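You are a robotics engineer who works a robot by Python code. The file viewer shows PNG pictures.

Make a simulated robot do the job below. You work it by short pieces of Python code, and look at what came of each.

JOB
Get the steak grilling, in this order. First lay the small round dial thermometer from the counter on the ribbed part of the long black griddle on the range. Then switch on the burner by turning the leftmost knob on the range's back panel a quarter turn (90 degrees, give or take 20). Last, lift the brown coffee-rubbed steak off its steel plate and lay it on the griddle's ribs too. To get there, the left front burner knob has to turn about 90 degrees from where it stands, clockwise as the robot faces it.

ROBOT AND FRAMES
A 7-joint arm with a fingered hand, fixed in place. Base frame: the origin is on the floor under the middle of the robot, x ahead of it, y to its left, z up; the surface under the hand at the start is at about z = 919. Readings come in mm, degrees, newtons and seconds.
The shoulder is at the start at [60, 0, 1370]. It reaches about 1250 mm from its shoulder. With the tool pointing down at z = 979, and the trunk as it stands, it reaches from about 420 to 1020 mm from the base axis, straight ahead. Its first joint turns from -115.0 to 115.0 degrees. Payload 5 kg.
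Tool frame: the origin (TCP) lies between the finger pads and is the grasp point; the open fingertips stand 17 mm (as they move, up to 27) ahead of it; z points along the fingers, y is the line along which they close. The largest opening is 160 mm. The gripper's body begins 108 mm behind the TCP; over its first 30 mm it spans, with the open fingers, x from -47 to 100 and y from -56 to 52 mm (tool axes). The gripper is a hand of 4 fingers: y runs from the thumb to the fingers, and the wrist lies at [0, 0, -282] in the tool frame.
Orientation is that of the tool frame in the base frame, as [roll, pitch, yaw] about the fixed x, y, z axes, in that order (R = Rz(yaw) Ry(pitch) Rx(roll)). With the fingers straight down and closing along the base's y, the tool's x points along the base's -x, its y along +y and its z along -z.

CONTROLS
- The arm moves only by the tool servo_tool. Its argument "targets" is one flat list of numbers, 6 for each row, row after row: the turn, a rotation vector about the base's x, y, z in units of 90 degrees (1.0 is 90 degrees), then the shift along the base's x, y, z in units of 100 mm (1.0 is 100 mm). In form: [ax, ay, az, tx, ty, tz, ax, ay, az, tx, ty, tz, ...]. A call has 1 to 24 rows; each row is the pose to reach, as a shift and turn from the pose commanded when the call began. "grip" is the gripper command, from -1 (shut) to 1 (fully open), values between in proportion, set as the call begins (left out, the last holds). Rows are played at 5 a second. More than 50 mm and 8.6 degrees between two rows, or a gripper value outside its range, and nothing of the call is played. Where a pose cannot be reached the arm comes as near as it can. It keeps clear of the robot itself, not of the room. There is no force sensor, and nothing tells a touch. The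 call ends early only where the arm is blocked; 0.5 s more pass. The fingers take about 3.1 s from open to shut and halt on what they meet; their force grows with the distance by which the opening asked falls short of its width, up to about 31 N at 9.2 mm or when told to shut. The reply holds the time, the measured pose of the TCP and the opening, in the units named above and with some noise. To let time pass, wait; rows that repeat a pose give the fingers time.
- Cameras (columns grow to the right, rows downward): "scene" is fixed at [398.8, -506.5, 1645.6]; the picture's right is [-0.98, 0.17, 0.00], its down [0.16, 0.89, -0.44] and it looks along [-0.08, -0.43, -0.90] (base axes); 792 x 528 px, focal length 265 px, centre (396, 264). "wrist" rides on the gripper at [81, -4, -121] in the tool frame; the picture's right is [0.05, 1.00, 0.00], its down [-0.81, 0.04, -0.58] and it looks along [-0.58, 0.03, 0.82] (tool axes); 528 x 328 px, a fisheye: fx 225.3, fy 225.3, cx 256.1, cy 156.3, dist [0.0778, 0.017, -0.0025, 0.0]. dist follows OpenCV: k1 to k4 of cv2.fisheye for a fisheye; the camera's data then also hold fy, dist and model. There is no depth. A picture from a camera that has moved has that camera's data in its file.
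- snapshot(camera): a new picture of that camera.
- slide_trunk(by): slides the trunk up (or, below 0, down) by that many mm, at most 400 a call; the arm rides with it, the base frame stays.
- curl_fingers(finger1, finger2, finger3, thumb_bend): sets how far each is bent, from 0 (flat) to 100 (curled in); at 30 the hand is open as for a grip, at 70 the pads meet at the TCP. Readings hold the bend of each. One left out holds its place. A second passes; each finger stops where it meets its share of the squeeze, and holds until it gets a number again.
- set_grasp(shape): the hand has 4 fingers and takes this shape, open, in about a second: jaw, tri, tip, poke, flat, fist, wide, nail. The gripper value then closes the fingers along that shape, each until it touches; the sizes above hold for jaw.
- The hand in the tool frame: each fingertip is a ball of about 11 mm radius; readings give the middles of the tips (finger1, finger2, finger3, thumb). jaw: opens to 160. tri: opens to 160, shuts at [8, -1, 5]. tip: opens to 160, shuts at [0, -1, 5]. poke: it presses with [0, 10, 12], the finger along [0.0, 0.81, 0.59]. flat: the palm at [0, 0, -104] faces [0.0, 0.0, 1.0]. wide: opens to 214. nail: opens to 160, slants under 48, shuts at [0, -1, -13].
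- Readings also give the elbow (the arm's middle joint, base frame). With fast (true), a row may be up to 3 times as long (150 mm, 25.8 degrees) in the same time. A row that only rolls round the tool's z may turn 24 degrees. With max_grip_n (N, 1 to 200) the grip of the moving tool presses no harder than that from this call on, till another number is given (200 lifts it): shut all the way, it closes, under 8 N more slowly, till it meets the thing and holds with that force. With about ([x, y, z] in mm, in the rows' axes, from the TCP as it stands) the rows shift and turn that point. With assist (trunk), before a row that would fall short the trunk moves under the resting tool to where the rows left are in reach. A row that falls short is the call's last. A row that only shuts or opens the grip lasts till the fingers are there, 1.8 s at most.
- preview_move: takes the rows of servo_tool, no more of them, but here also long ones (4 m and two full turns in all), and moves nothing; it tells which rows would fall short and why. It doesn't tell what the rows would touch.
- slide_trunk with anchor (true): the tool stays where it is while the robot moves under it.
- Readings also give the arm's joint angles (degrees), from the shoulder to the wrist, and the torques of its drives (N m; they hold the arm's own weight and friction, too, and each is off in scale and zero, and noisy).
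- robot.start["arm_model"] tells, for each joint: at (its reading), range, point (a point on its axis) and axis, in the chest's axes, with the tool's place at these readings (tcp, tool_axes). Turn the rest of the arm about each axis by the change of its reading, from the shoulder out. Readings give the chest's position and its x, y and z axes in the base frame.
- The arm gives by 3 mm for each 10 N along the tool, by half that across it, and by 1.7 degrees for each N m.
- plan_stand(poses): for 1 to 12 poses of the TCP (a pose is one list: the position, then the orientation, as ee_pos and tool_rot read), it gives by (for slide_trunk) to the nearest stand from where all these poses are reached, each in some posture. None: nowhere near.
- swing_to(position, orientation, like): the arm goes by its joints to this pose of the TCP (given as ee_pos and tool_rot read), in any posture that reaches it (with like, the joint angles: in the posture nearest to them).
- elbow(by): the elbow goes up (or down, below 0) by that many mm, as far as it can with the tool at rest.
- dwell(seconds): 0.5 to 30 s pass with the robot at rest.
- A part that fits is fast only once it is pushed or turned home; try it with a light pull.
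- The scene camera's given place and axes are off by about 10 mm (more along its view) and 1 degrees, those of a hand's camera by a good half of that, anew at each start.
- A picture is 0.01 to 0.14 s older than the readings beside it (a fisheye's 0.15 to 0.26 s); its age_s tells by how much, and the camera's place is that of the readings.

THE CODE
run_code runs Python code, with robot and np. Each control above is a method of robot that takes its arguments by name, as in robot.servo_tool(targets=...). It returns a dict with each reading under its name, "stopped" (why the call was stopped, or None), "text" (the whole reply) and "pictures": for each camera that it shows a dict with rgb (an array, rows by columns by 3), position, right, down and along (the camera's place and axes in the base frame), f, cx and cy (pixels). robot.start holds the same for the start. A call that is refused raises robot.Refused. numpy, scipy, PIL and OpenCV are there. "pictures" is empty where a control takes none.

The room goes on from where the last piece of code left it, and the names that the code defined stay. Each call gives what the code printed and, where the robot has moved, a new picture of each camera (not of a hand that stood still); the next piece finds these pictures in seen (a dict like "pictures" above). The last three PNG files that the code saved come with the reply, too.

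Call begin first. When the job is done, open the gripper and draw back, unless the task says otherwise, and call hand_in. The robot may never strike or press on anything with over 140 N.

Request:
begin()

```text
The code runs in /workdir/runs/start0.
clock: 0.0
ee_pos: [-36.8, -439.9, 1258.3]
tool_rot: [180.0, 0.1, 180.0]
finger_gap: 160.1
shape: jaw
bend: [30.0, 30.0, 30.0, 30.0]
fingertips: [[29.8, 89.4, 6.6], [0.4, 90.6, 6.5], [-30.4, 90.0, 6.5], [0.0, -92.2, 4.4]]
joint angles: [41.7, 19.1, -68.8, 130.4, 25.5, 45.4, 142.1]
joint torques: [0.31, -16.38, -4.65, -12.1, -0.11, -0.01, 0.04]
elbow: [164.9, -147.7, 1839.8]
trunk travel left (down, up): [-725.0, 265.0]
chest position: [-0.8, -0.2, 1371.1]
chest axes: [[1.0, 0.0, 0.0], [0.0, 1.0, 0.0001], [0.0, -0.0001, 1.0]]
at 0 s; pictures: scene, wrist
```

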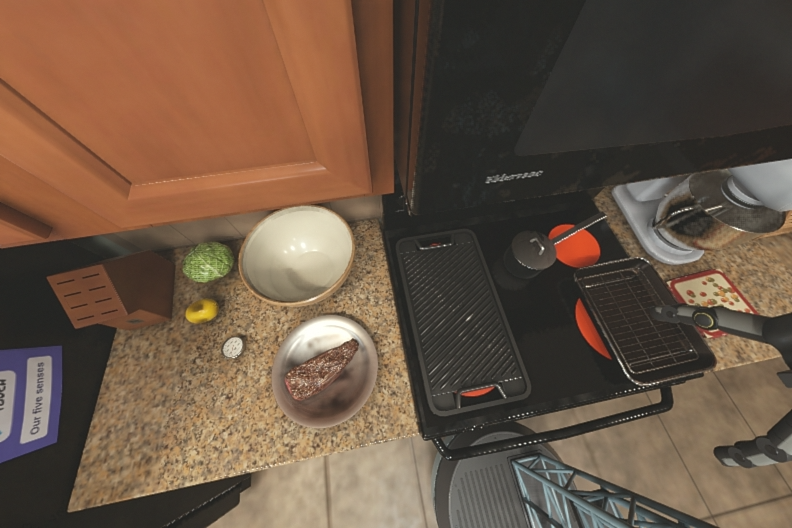

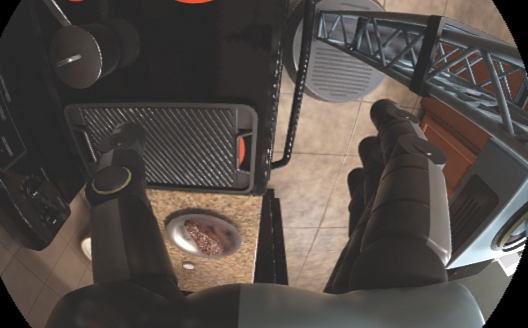

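```python
import numpy as np, cv2
from PIL import Image
s=robot.start
print(s.keys())
for k,v in s.items():
    if k not in('pictures',): print(k, v)
for c,p in s['pictures'].items():
    print(c,{k:v for k,v in p.items() if k!='rgb'})
im=s['pictures']['scene']['rgb']
Image.fromarray(im).resize((1584,1056),Image.LANCZOS).save('a.png')
Image.fromarray(s['pictures']['wrist']['rgb']).resize((1584,984),Image.LANCZOS).save('b.png')
```

```text
dict_keys(['stopped', 'text', 'clock', 'ee_pos', 'tool_rot', 'finger_gap', 'shape', 'bend', 'fingertips', 'joint angles', 'joint torques', 'elbow', 'trunk travel left (down, up)', 'chest position', 'chest axes', 'pictures', 'arm_model'])
stopped None
text clock: 0.0
ee_pos: [-36.8, -439.9, 1258.3]
tool_rot: [180.0, 0.1, 180.0]
finger_gap: 160.1
shape: jaw
bend: [30.0, 30.0, 30.0, 30.0]
fingertips: [[29.8, 89.4, 6.6], [0.4, 90.6, 6.5], [-30.4, 90.0, 6.5], [0.0, -92.2, 4.4]]
joint angles: [41.7, 19.1, -68.8, 130.4, 25.5, 45.4, 142.1]
joint torques: [0.31, -16.38, -4.65, -12.1, -0.11, -0.01, 0.04]
elbow: [164.9, -147.7, 1839.8]
trunk travel left (down, up): [-725.0, 265.0]
chest position: [-0.8, -0.2, 1371.1]
chest axes: [[1.0, 0.0, 0.0], [0.0, 1.0, 0.0001], [0.0, -0.0001, 1.0]]
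clock 0.0
ee_pos [-36.8, -439.9, 1258.3]
tool_rot [180.0, 0.1, 180.0]
finger_gap 160.1
shape jaw
bend [30.0, 30.0, 30.0, 30.0]
fingertips [[29.8, 89.4, 6.6], [0.4, 90.6, 6.5], [-30.4, 90.0, 6.5], [0.0, -92.2, 4.4]]
joint angles [41.7, 19.1, -68.8, 130.4, 25.5, 45.4, 142.1]
joint torques [0.31, -16.38, -4.65, -12.1, -0.11, -0.01, 0.04]
elbow [164.9, -147.7, 1839.8]
trunk travel left (down, up) [-725.0, 265.0]
chest position [-0.8, -0.2, 1371.1]
chest axes [[1.0, 0.0, 0.0], [0.0, 1.0, 0.0001], [0.0, -0.0001, 1.0]]
arm_model {'at': [41.66, 19.11, -68.85, 130.44, 25.47, 45.36, 142.12], 'range': [[-112.0, 112.0], [-18.0, 155.0], [-147.0, 147.0], [2.0, 147.0], [-164.0, 164.0], [-115.0, 115.0], [-172.0, 172.0]], 'point': [[60.0, 0.1, -99.9], [60.0, 0.1, 0.1], [96.6, -32.5, 141.6], [166.3, -148.4, 466.7], [99.8, -264.2, 390.8], [-37.0, -440.2, 170.6], [-37.0, -440.2, 100.6]], 'axis': [[0.0, -0.0001, -1.0], [0.6647, 0.7471, -0.0001], [0.2446, -0.2176, 0.9449], [0.8982, -0.3162, -0.3053], [-0.4366, -0.5616, -0.7028], [0.7891, -0.6142, 0.0006], [0.0007, -0.0002, -1.0]], 'slides': [False, False, False, False, False, False, False], 'tcp': [-36.9, -440.3, -111.2], 'tool_axes': [[-1.0, 0.0003, -0.0007], [0.0003, 1.0, -0.0002], [0.0007, -0.0002, -1.0]]}
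scene {'position': array([ 398.8, -506.5, 1645.6]), 'right': array([-0.9848,  0.1738,  0.    ]), 'down': array([ 0.1564,  0.8865, -0.4354]), 'along': array([-0.0757, -0.4288, -0.9002]), 'f': 265.4, 'cx': 396.0, 'cy': 264.0, 'age_s': 0.084}
wrist {'position': array([-118.2, -445.5, 1380.3]), 'right': array([-5.210e-02,  9.987e-01,  3.000e-04]), 'down': array([0.8149, 0.0424, 0.578 ]), 'along': array([ 0.5773,  0.0304, -0.816 ]), 'f': 225.3, 'cx': 256.1, 'cy': 156.3, 'fy': 225.3, 'dist': array([ 0.0778,  0.017 , -0.0025,  0.    ]), 'model': 'fisheye', 'age_s': 0.237}
at 0 s; pictures: a.png, b.png
```

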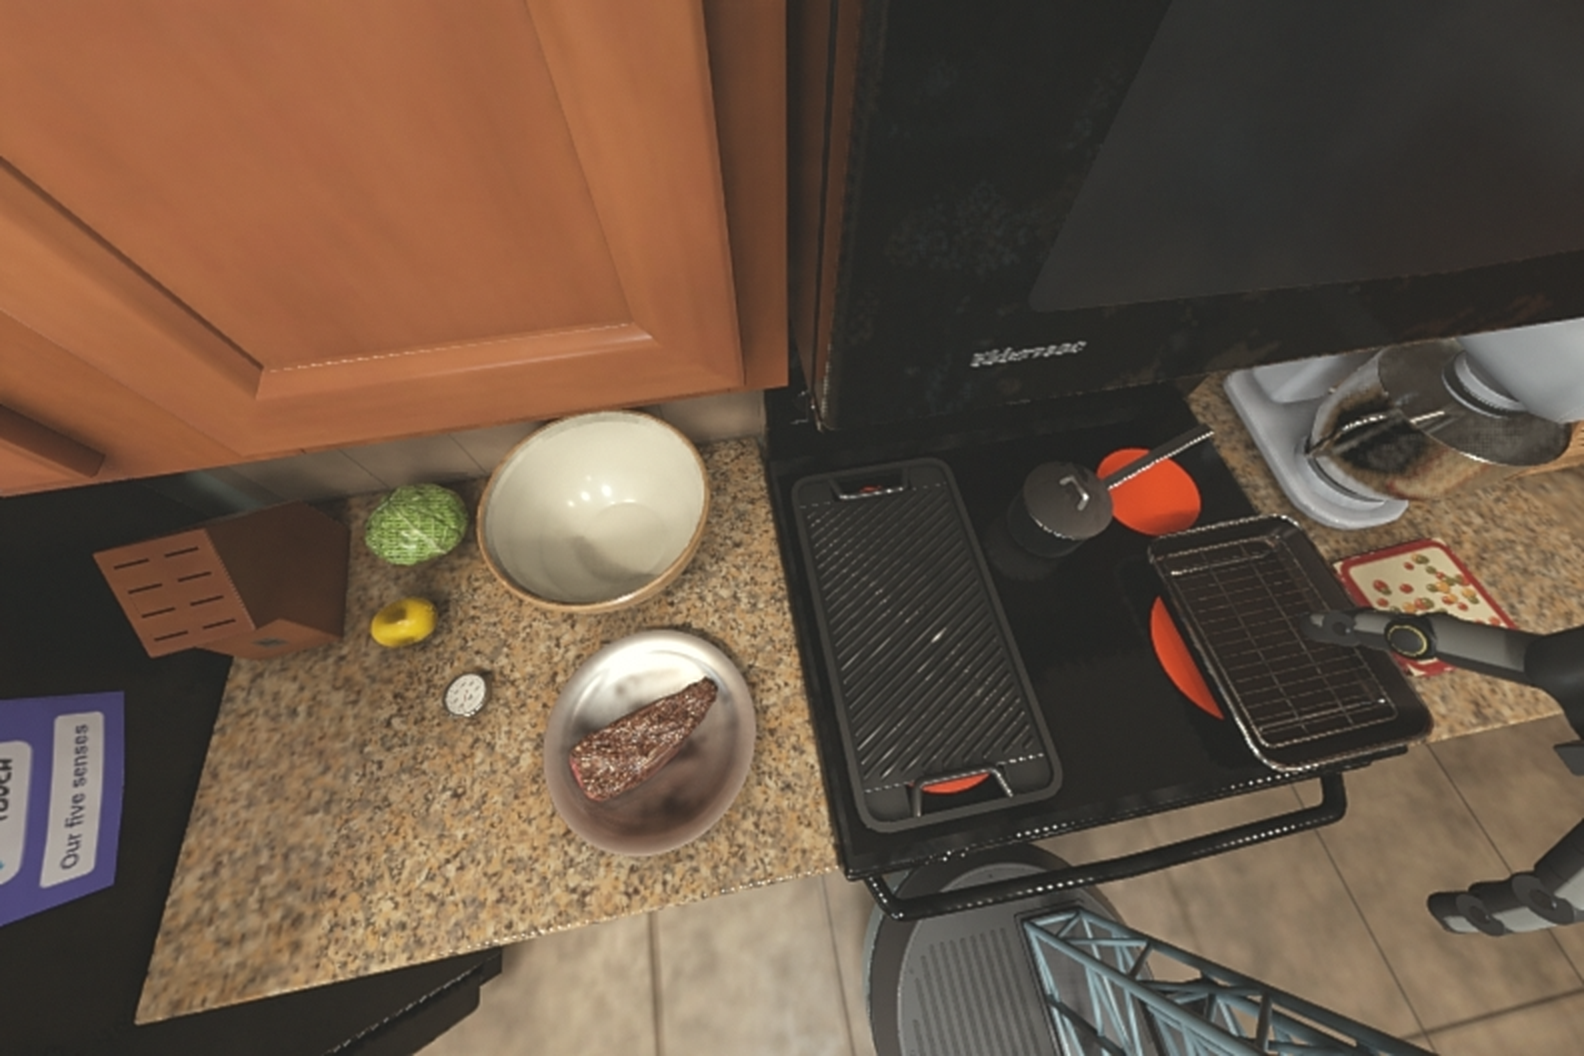

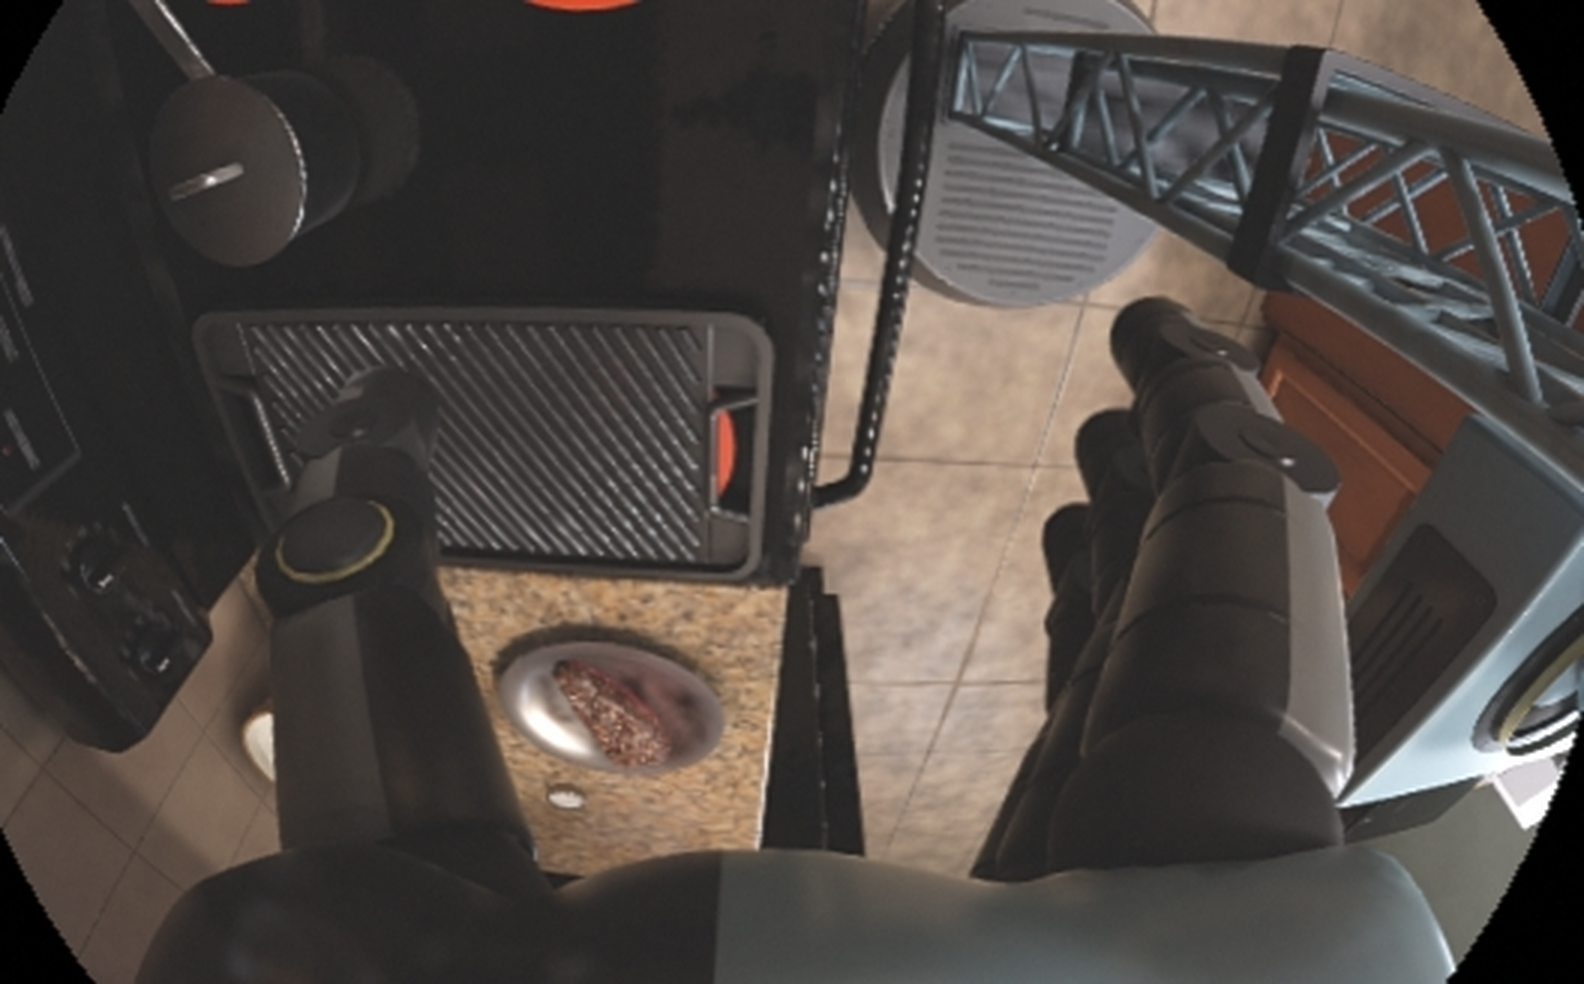

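```python
from scipy.spatial.transform import Rotation as Rot
np.set_printoptions(precision=1,suppress=True)
def ray(p,u,v):
    if p.get('model')=='fisheye':
        K=np.array([[p['f'],0,p['cx']],[0,p['fy'],p['cy']],[0,0,1.]])
        xd=(u-p['cx'])/p['f']; yd=(v-p['cy'])/p['fy']
        rd=np.hypot(xd,yd); th=rd; k=p['dist']
        for _ in range(30):
            f=th*(1+k[0]*th**2+k[1]*th**4+k[2]*th**6+k[3]*th**8)-rd
            df=1+3*k[0]*th**2+5*k[1]*th**4+7*k[2]*th**6+9*k[3]*th**8
            th-=f/df
        s=np.sin(th)/rd if rd>1e-9 else 1
        d=p['right']*xd*s+p['down']*yd*s+p['along']*np.cos(th)
    else:
        d=p['right']*(u-p['cx'])/p['f']+p['down']*(v-p['cy'])/p['f']+p['along']
    return np.array(p['position'],float),d/np.linalg.norm(d)
def onz(p,u,v,z):
    o,d=ray(p,u,v); return o+d*(z-o[2])/d[2]
def ony(p,u,v,y):
    o,d=ray(p,u,v); return o+d*(y-o[1])/d[1]
def proj(p,X):
    X=np.array(X,float)-p['position']
    x,y,z=X@p['right'],X@p['down'],X@p['along']
    if p.get('model')=='fisheye':
        r=np.hypot(x,y); th=np.arctan2(r,z); k=p['dist']
        rd=th*(1+k[0]*th**2+k[1]*th**4+k[2]*th**6+k[3]*th**8)
        return np.array([p['cx']+p['f']*rd*x/r,p['cy']+p['fy']*rd*y/r])
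    return np.array([p['cx']+p['f']*x/z,p['cy']+p['f']*y/z])
def tri(*obs):
    A=np.zeros((3,3));b=np.zeros(3);rs=[]
    for p,u,v in obs:
        o,d=ray(p,u,v);M=np.eye(3)-np.outer(d,d);A+=M;b+=M@o;rs.append((o,M))
    X=np.linalg.solve(A,b)
    return X,[round(float(np.linalg.norm(M@(X-o))),1) for o,M in rs]
S0=s['pictures']['scene'];W0=s['pictures']['wrist']
print('thermo',tri((S0,233,347),(W0,566/3,797/3)))
print('steak tip',tri((S0,356,343),(W0,562/3,667/3)))
print('griddle FL',tri((S0,434,412),(W0,750/3,575/3)))
print('griddle FR',tri((S0,528,395),(W0,765/3,322/3)))
print('griddle BR',tri((S0,472,231),(W0,200/3,320/3)))
print('pot lid',tri((S0,537,243),(W0,208/3,181/3)))
for n,uv in dict(thermo=(233,347),steak=(321,369),plateL=(273,375),plateR=(377,362),cfl=(69,511),cfr=(418,434),cbr=(381,219),gFL=(434,414),gFR=(530,397),gBL=(397,238),gBR=(472,229),lemon=(201,311),bowl=(297,255)).items():
    print(n,onz(S0,*uv,919))
def crop(p,box,k,name,gain=1.0,gamma=1.0):
    a=p['rgb'].astype(float)/255
    a=np.clip((a*gain),0,1)**gamma
    im=Image.fromarray((a*255).astype(np.uint8)).crop(box)
    im=im.resize((im.width*k,im.height*k),Image.BICUBIC); im.save(name)
crop(S0,(170,290,400,440),6,'a.png')
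crop(S0,(370,160,630,450),4,'b.png',1.5,0.7)
crop(W0,(0,100,200,300),6,'c.png',2,0.8)
```

```text
thermo (array([ 802.1, -688.6,  922.2]), [1.8, 1.8])
steak tip (array([ 482. , -640.8,  926.3]), [0.8, 0.8])
griddle FL (array([ 318.3, -444.7,  932.5]), [5.3, 5.3])
griddle FR (array([  78.5, -440.8,  913.7]), [3.3, 3.3])
griddle BR (array([  75.4, -926. ,  920.4]), [0.2, 0.2])
pot lid (array([ -55.5, -806.7,  997.4]), [4.2, 4.2])
thermo [ 804.1 -687.6  919. ]
steak [ 578.  -592.7  919. ]
plateL [ 698.3 -599.5  919. ]
plateR [ 434.8 -584.5  919. ]
cfl [1113.1 -405.1  919. ]
cfr [ 363.6 -411.9  919. ]
cbr [  357.9 -1024.3   919. ]
gFL [ 317.5 -444.9  919. ]
gFR [  77.5 -439.5  919. ]
gBL [ 318.5 -942.9  919. ]
gBR [  72.6 -934.1  919. ]
lemon [ 901.1 -803.5  919. ]
bowl [ 633.8 -936.2  919. ]
at 0 s; pictures: a.png, b.png, c.png
```

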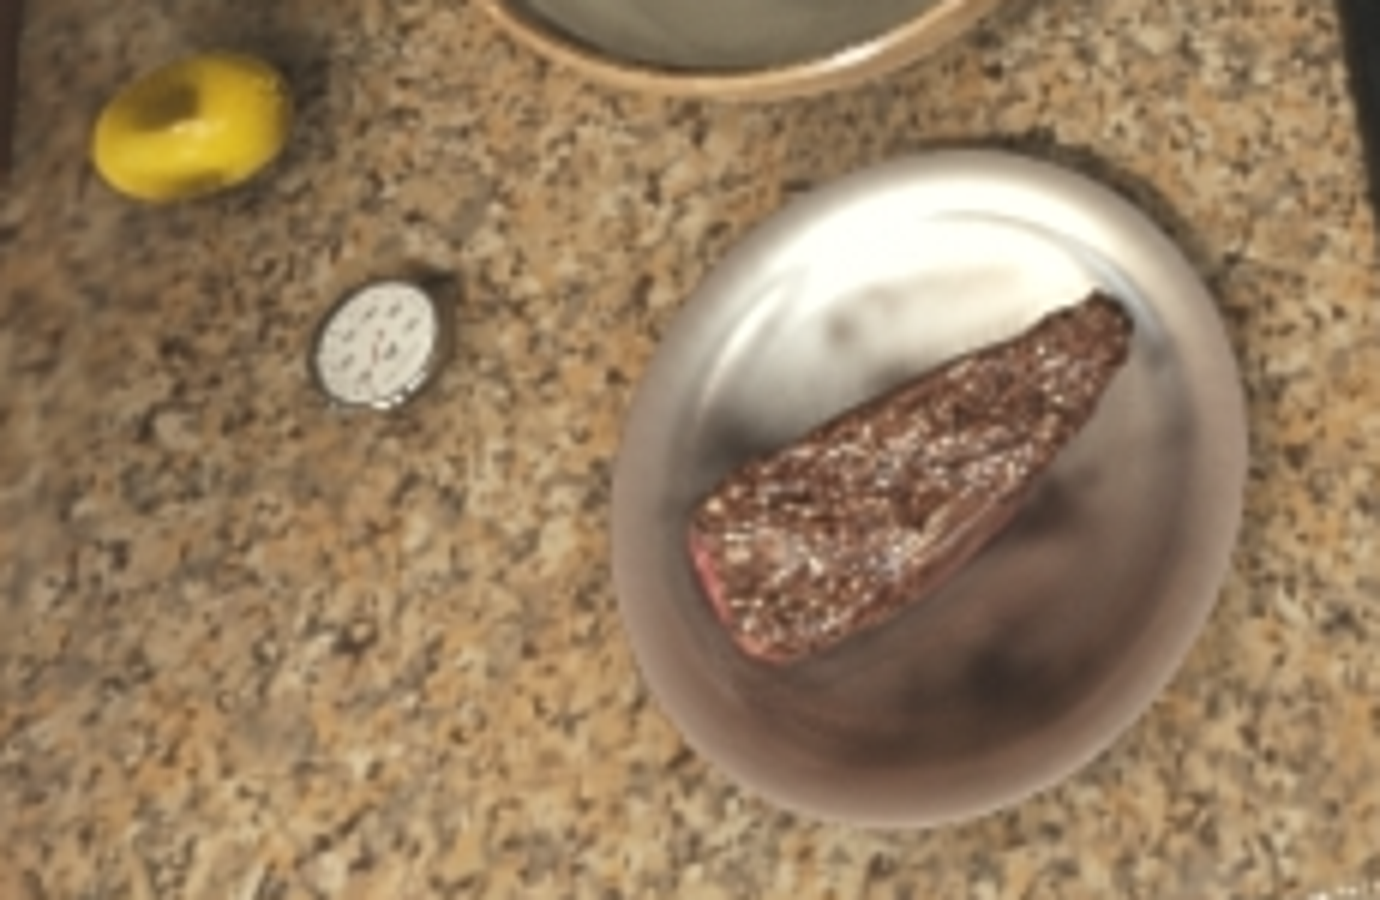

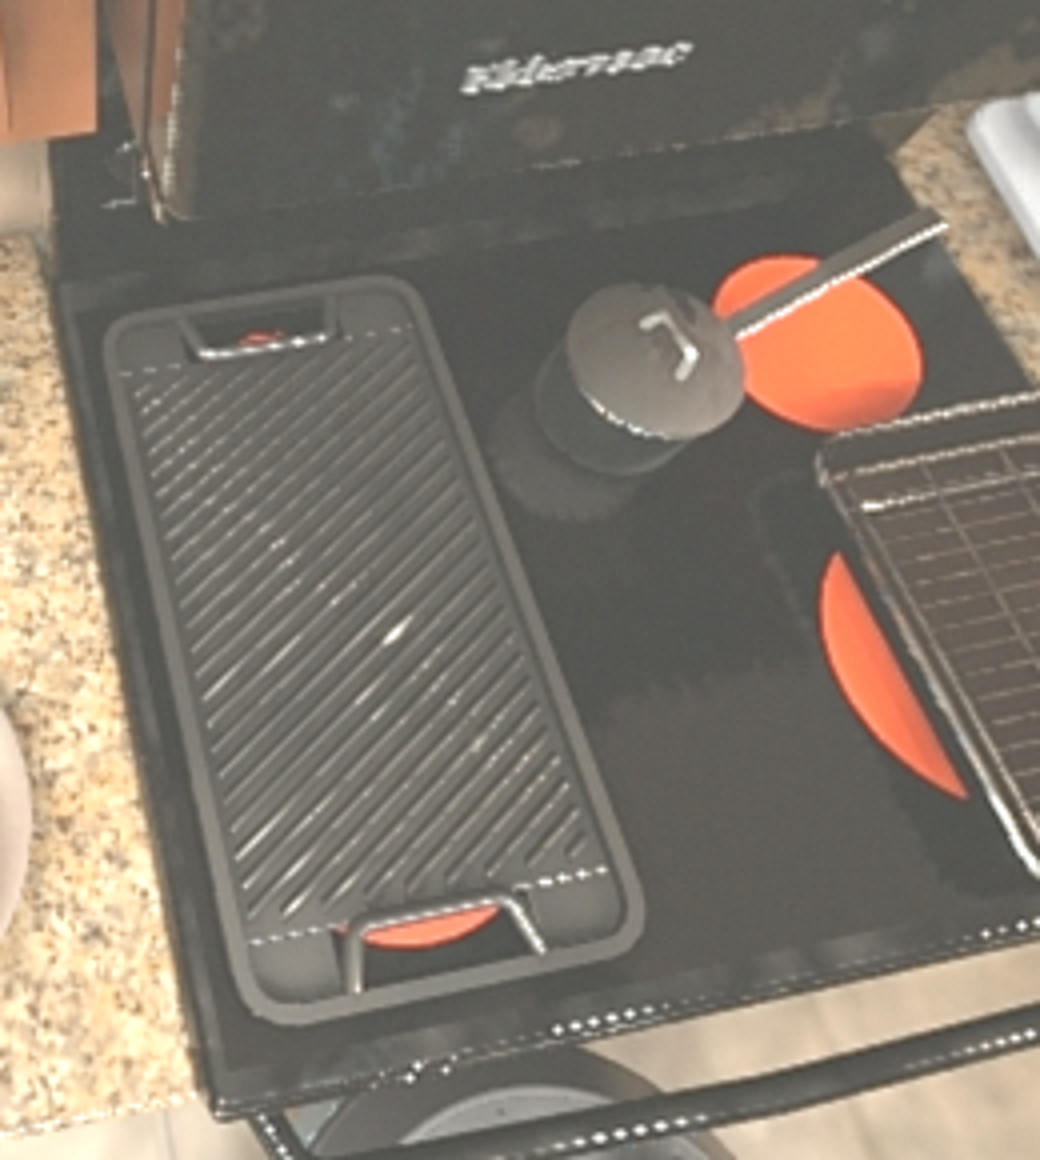

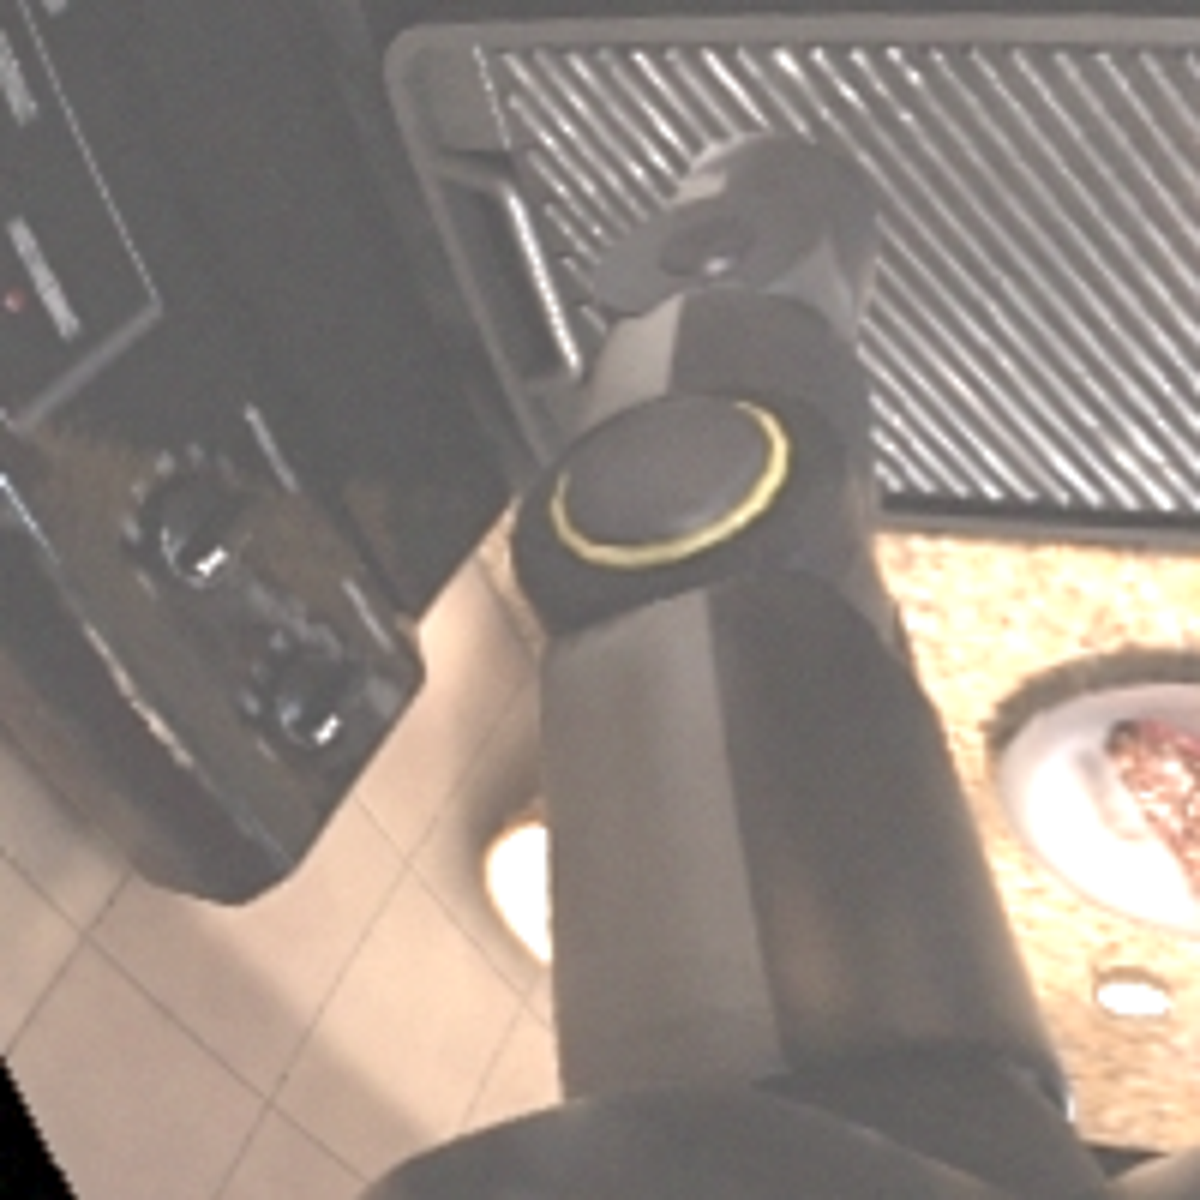

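```python
def onx(p,u,v,x):
    o,d=ray(p,u,v); return o+d*(x-o[0])/d[0]
print('cab corner')
for y in(-680,-700,-720,-740): print(ony(S0,394,193,y),ony(S0,0,248,y))
print('mw corner')
for y in(-620,-640,-660,-680): print(ony(S0,411,214,y),ony(S0,790,158,y))
print('knobs')
for y in(-940,-960,-980,-1000): print(ony(W0,320/6,100+720/6,y),ony(W0,200/6,100+550/6,y),ony(S0,370+120/4,160+205/4,y),ony(S0,370+125/4,160+150/4,y))
AM=s['arm_model']
def fk(q,chest):
    T=np.eye(4);pts=[]
    for i in range(7):
        p=np.array(AM['point'][i]);a=np.array(AM['axis'][i]);a=a/np.linalg.norm(a)
        pts.append(T[:3,:3]@p+T[:3,3])
        R=Rot.from_rotvec(a*np.radians(q[i]-AM['at'][i])).as_matrix()
        M=np.eye(4);M[:3,:3]=R;M[:3,3]=p-R@p
        T=T@M
    tcp=T[:3,:3]@np.array(AM['tcp'])+T[:3,3]
    Rt=T[:3,:3]@np.array(AM['tool_axes']).T
    c=np.array(chest)
    return tcp+c,Rt,np.array(pts)+c
print(fk(s['joint angles'],s['chest position']))
print(fk([0]*7,s['chest position']))
def RR(rpy): return Rot.from_euler('xyz',rpy,degrees=True).as_matrix()
def RPY(R): return Rot.from_matrix(R).as_euler('xyz',degrees=True)
def frame(z,x):
    z=np.array(z,float);z/=np.linalg.norm(z);x=np.array(x,float);x=x-z*(x@z);x/=np.linalg.norm(x)
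    return np.array([x,np.cross(z,x),z]).T
for tilt in(0,10,15,20,25,30):
    t=np.radians(tilt);out=np.array([742,-688,0])/1012
    z=out*np.sin(t)+np.array([0,0,-np.cos(t)])
    for sg in(1,-1):
        R=frame(z,sg*out)
        r=robot.plan_stand(poses=[[802,-688,930]+list(RPY(R))])
        print(tilt,sg,r['text'][:300])
```

```text
cab corner
[ 370.2 -680.  1441.8] [ 722.7 -680.  1441.1]
[ 366.9 -700.  1418.3] [ 760.  -700.  1417.6]
[ 363.6 -720.  1394.8] [ 797.3 -720.  1394. ]
[ 360.3 -740.  1371.3] [ 834.7 -740.  1370.4]
mw corner
[ 367.6 -620.  1487.1] [  52.8 -620.  1488.5]
[ 362.2 -640.  1459.2] [  -8.2 -640.  1460.9]
[ 356.7 -660.  1431.3] [ -69.2 -660.  1433.2]
[ 351.2 -680.  1403.4] [-130.2 -680.  1405.5]
knobs
[ 297.5 -940.  1110.7] [ 197.5 -940.  1111.6] [ 311.3 -940.  1060.1] [ 308.8 -940.  1115.9]
[ 314.3 -960.  1099.8] [ 210.3 -960.  1100.7] [ 307.2 -960.  1033. ] [ 304.7 -960.  1091.5]
[ 331.2 -980.  1088.9] [ 223.1 -980.  1089.9] [ 303.2 -980.  1006. ] [ 300.5 -980.  1067.1]
[  348.  -1000.   1077.9] [  235.9 -1000.   1079. ] [  299.2 -1000.    979. ] [  296.4 -1000.   1042.6]
(array([ -37.5, -440.8, 1260.1]), array([[-1., -0.,  0.],
       [-0.,  1., -0.],
       [-0., -0., -1.]]), array([[  59.2,   -0.1, 1271.2],
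       [  59.2,   -0.1, 1371.2],
       [  95.8,  -32.7, 1512.7],
       [ 165.4, -148.6, 1837.8],
       [  98.9, -264.5, 1762. ],
       [ -37.8, -440.7, 1541.9],
       [ -37.7, -440.7, 1471.9]]))
(array([  59.3,   -0. , 2613. ]), array([[ 0., -1.,  0.],
       [ 1.,  0.,  0.],
       [-0.,  0.,  1.]]), array([[  59.2,   -0.1, 1271.2],
       [  59.2,   -0.1, 1371.2],
       [  59.2,   -0.1, 1520.9],
       [ 102.4,   -0.1, 1870.4],
       [  59.3,   -0.1, 2017.8],
       [  59.3,   -0. , 2331.2],
       [  59.3,   -0.1, 2401.2]]))
0 1 by: None
0 -1 by: None
10 1 by: None
10 -1 by: None
15 1 by: None
15 -1 by: None
20 1 by: None
20 -1 by: None
25 1 by: -100.0
25 -1 by: -100.0
30 1 by: -100.0
30 -1 by: -100.0
at 0 s; pictures: scene, wrist
```

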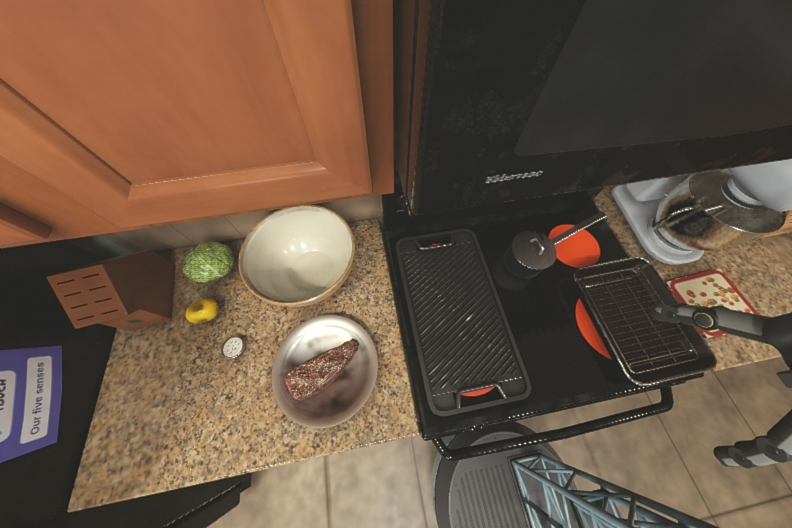

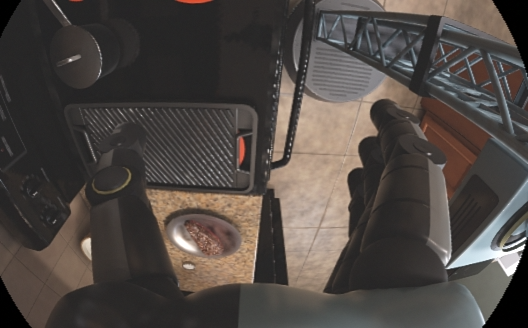

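```python
ST={'r':s}
def upd(r):
    if 'ee_pos' in r: ST['r']=r
    return r
def cur():
    r=ST['r']; return np.array(r['ee_pos'],float),RR(r['tool_rot'])
def rows_to(pos,R=None,mm=40,deg=7,p0=None,R0=None):
    if p0 is None: p0,R0=cur()
    if R is None: R=R0
    d=np.array(pos,float)-p0; rv=Rot.from_matrix(R@R0.T).as_rotvec(degrees=True)
    n=int(max(1,np.ceil(np.linalg.norm(d)/mm),np.ceil(np.linalg.norm(rv)/deg)))
    return n,rv,d
def brief(r):
    print('t',r['clock'],'pos',r['ee_pos'],'rot',r['tool_rot'],'gap',r['finger_gap'],'q',r['joint angles'],'elbow',r['elbow'],'chest z',r['chest position'][2],'stopped',r['stopped'])
def move(pos,R=None,mm=40,deg=7,show=True,**kw):
    n,rv,d=rows_to(pos,R,mm,deg)
    done=0
    while done<n:
        m=min(24,n-done);t=[]
        for i in range(1,m+1):
            t+=list(rv*i/n/90)+list(d*i/n/100)
        r=upd(robot.servo_tool(targets=[float(x) for x in t],**kw));done+=m
        if r['stopped']: break
    if show: brief(r)
    return r
def rel(d,rv=(0,0,0),n=None,mm=40,deg=7,show=True,**kw):
    d=np.array(d,float);rv=np.array(rv,float)
    if n is None: n=int(max(1,np.ceil(np.linalg.norm(d)/mm),np.ceil(np.linalg.norm(rv)/deg)))
    t=[]
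    for i in range(1,n+1): t+=list(rv*i/n/90)+list(d*i/n/100)
    r=upd(robot.servo_tool(targets=[float(x) for x in t],**kw))
    if show: brief(r)
    return r
def prev(*wps):
    p0,R0=cur();t=[]
    for pos,R in wps:
        t+=list(Rot.from_matrix(R@R0.T).as_rotvec(degrees=True)/90)+list((np.array(pos)-p0)/100)
    r=robot.preview_move(targets=[float(x) for x in t]);print(r['text']);return r
def tiltR(tilt,az):
    t=np.radians(tilt);out=np.array([np.cos(np.radians(az)),np.sin(np.radians(az)),0])
    return frame(out*np.sin(t)+np.array([0,0,-np.cos(t)]),out+np.array([0,0,1e-3]))
R1=tiltR(10,-110); R2=tiltR(28,-43)
r=prev(([200,-500,1200],R1),([500,-520,1130],tiltR(20,-60)),([730,-620,1080],R2))
print(r.keys())
```

```text
every row is in reach
fingertips at the last pose, as now bent (base frame): [[690.0, -707.0, 1088.0], [671.0, -689.0, 1074.0], [652.0, -670.0, 1060.0], [794.0, -554.0, 1077.0]]
dict_keys(['stopped', 'text', 'every row is in reach', 'fingertips at the last pose, as now bent (base frame)', 'pictures'])
at 0 s; pictures: scene, wrist
```

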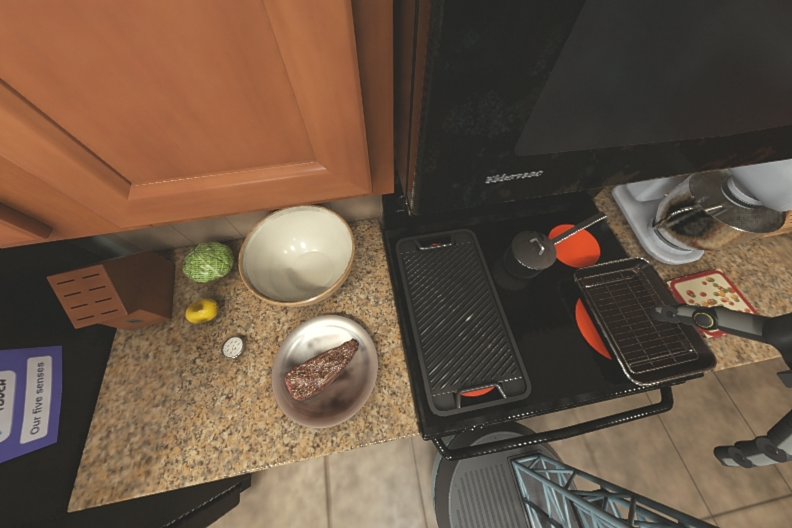

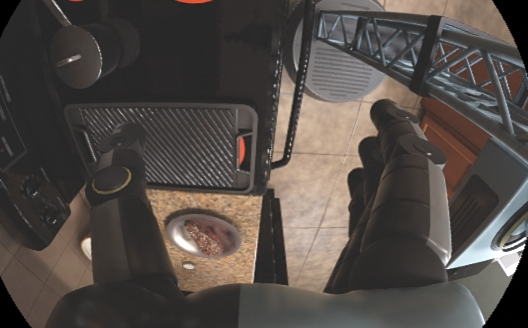

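```python
r=upd(robot.slide_trunk(by=-100));brief(r)
prev(([200,-560,1150],tiltR(35,-90)))
r=move([200,-560,1150],tiltR(35,-90))
```

```text
t 1.8 pos [-36.5, -439.8, 1157.9] rot [180.0, 0.2, 180.0] gap 160.1 q [41.7, 19.1, -68.7, 130.5, 25.5, 45.3, 142.1] elbow [164.5, -147.5, 1736.4] chest z 1270.3 stopped None
every row is in reach
fingertips at the last pose, as now bent (base frame): [[110.0, -589.0, 1163.0], [110.0, -564.0, 1146.0], [110.0, -539.0, 1129.0], [292.0, -563.0, 1148.0]]
t 5.0 pos [199.0, -559.8, 1151.1] rot [179.7, -35.0, -89.9] gap 160.1 q [29.0, 15.9, -45.8, 136.7, 2.5, -1.2, 107.2] elbow [187.3, -108.4, 1742.7] chest z 1270.3 stopped None
at 5 s; pictures: scene, wrist
```

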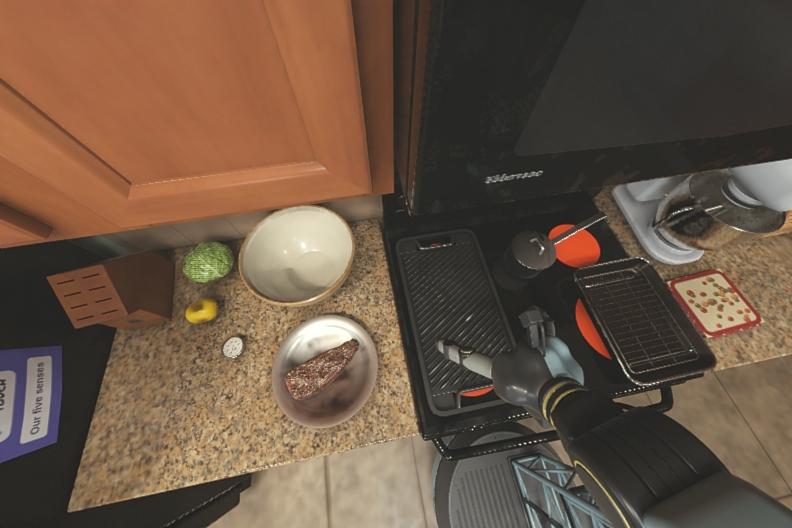

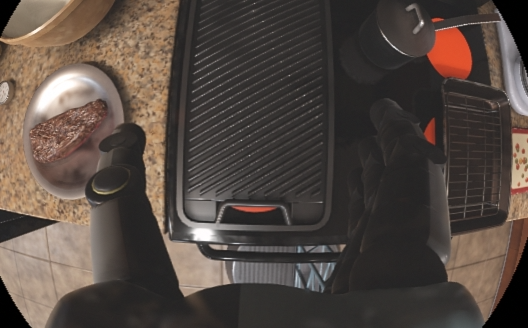

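```python
W1=seen['wrist']
r=move([560,-560,1110],tiltR(28,-55))
W2=robot.snapshot(camera='wrist')['pictures']['wrist']
r=move([750,-640,1060],tiltR(28,-43))
robot.dwell(seconds=0.5)
W3=robot.snapshot(camera='wrist')['pictures']['wrist']
crop(W2,(0,0,528,328),3,'a.png');crop(W3,(0,0,528,328),3,'b.png')
```

```text
t 7.5 pos [560.9, -560.6, 1109.6] rot [180.0, -27.7, -55.3] gap 160.1 q [41.2, 30.4, -7.0, 109.0, -2.5, 13.3, 101.1] elbow [276.0, -196.0, 1680.7] chest z 1269.7 stopped None
t 9.1 pos [750.3, -639.8, 1059.7] rot [-179.9, -28.3, -42.7] gap 160.1 q [43.5, 50.9, 1.0, 76.3, -1.2, 24.6, 90.6] elbow [360.6, -284.8, 1549.4] chest z 1269.7 stopped None
at 10 s; pictures: scene, wrist, a.png, b.png
```

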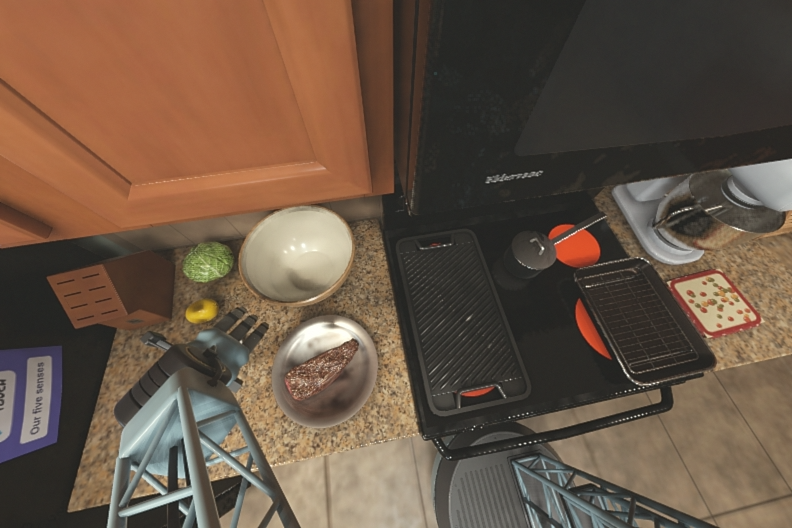

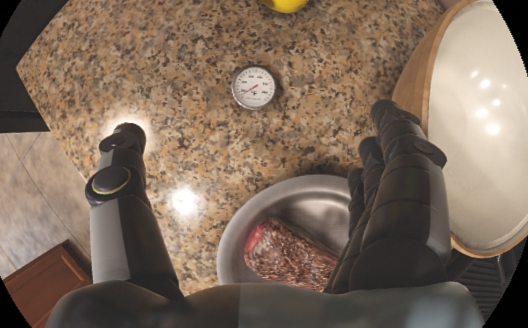

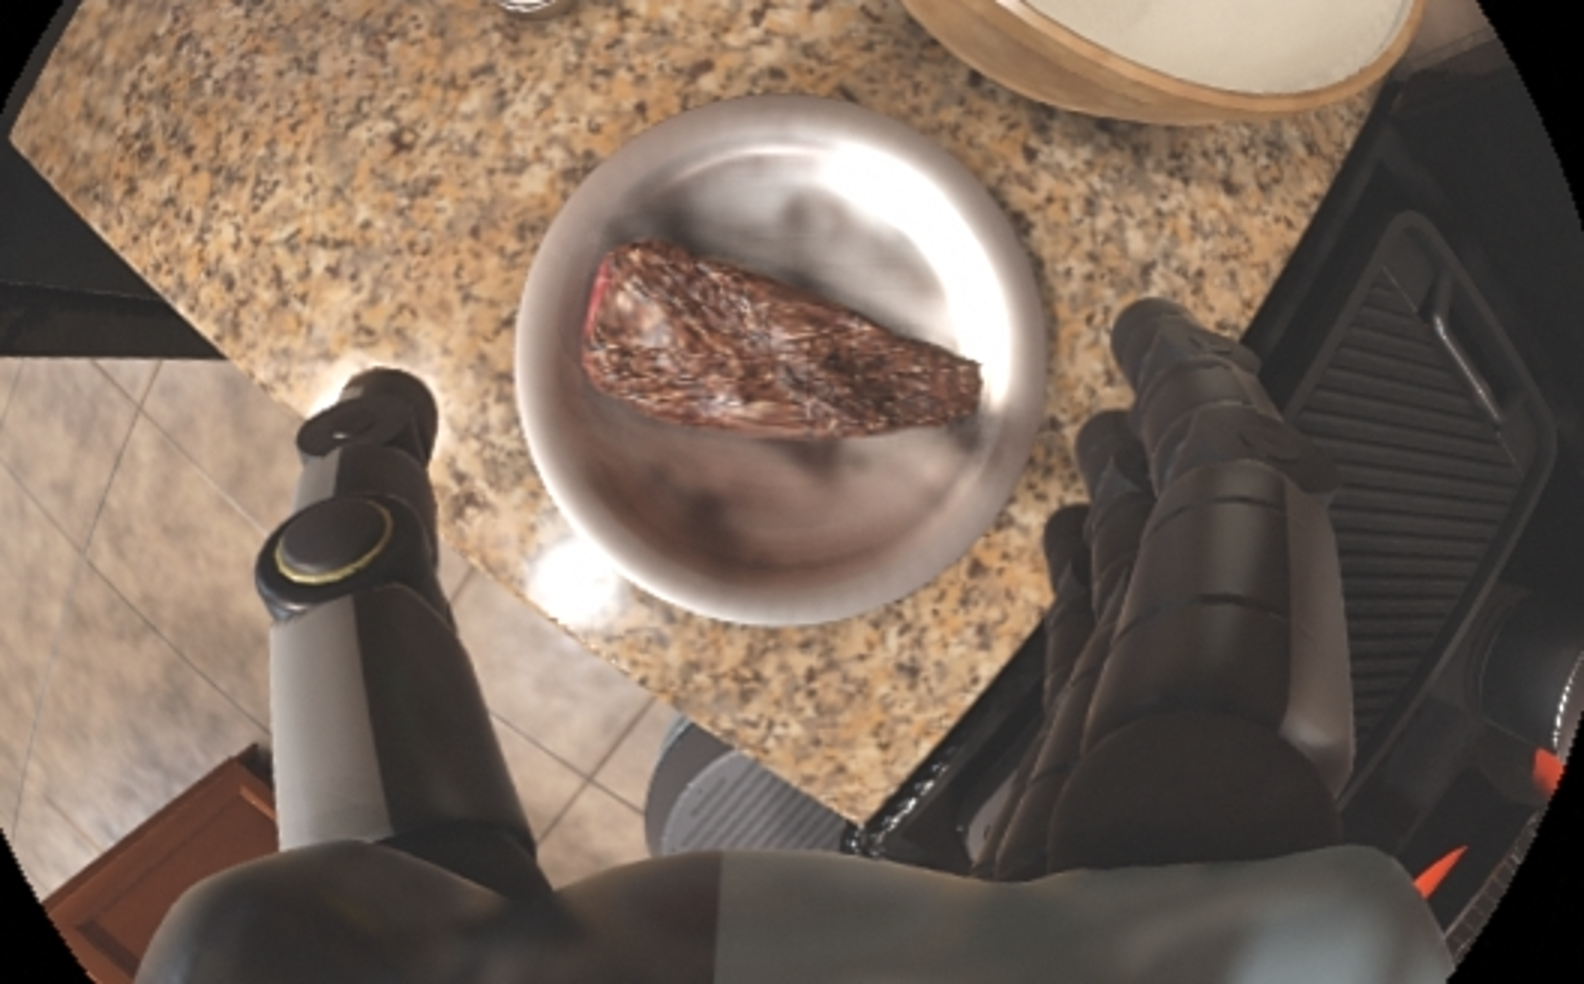

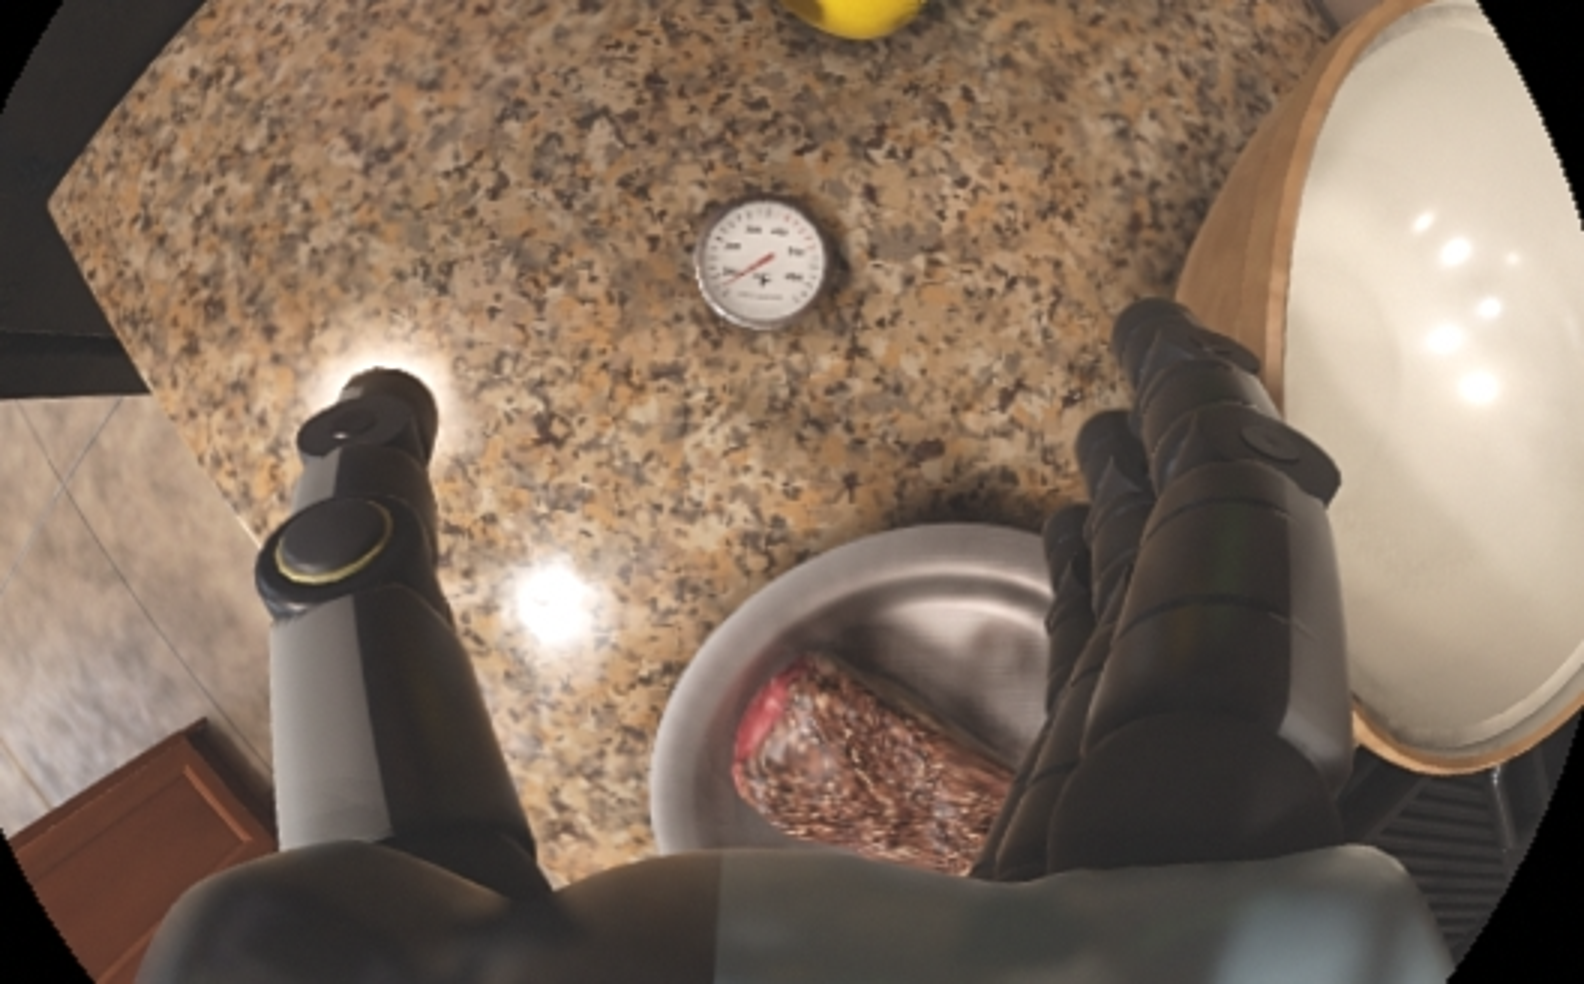

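```python
def snap(c='wrist',wait=True):
    if wait: upd(robot.dwell(seconds=0.5))
    return upd(robot.snapshot(camera=c))['pictures'][c]
r=move([800,-590,1030],tiltR(35,-50)); W4=snap()
r=move([740,-600,990],tiltR(55,-50)); W5=snap()
crop(W4,(0,0,528,328),3,'a.png');crop(W5,(0,0,528,328),3,'b.png')
print(W3['position'],W4['position'],W5['position'])
```

```text
t 11.1 pos [801.0, -588.9, 1029.7] rot [-179.7, -35.3, -50.1] gap 160.1 q [30.8, 52.6, -8.6, 80.7, -9.8, 13.0, 115.0] elbow [419.1, -220.7, 1542.7] chest z 1271.4 stopped None
t 12.8 pos [739.5, -600.1, 990.7] rot [179.5, -54.9, -49.9] gap 160.1 q [18.5, 56.6, -27.4, 99.0, -2.2, -24.3, 119.1] elbow [468.9, -157.3, 1512.5] chest z 1267.7 stopped None
[ 762.4 -645.6 1203.9] [ 802.4 -584.  1175.2] [ 709.8 -556.6 1126.3]
at 13 s; pictures: scene, wrist, a.png, b.png
```

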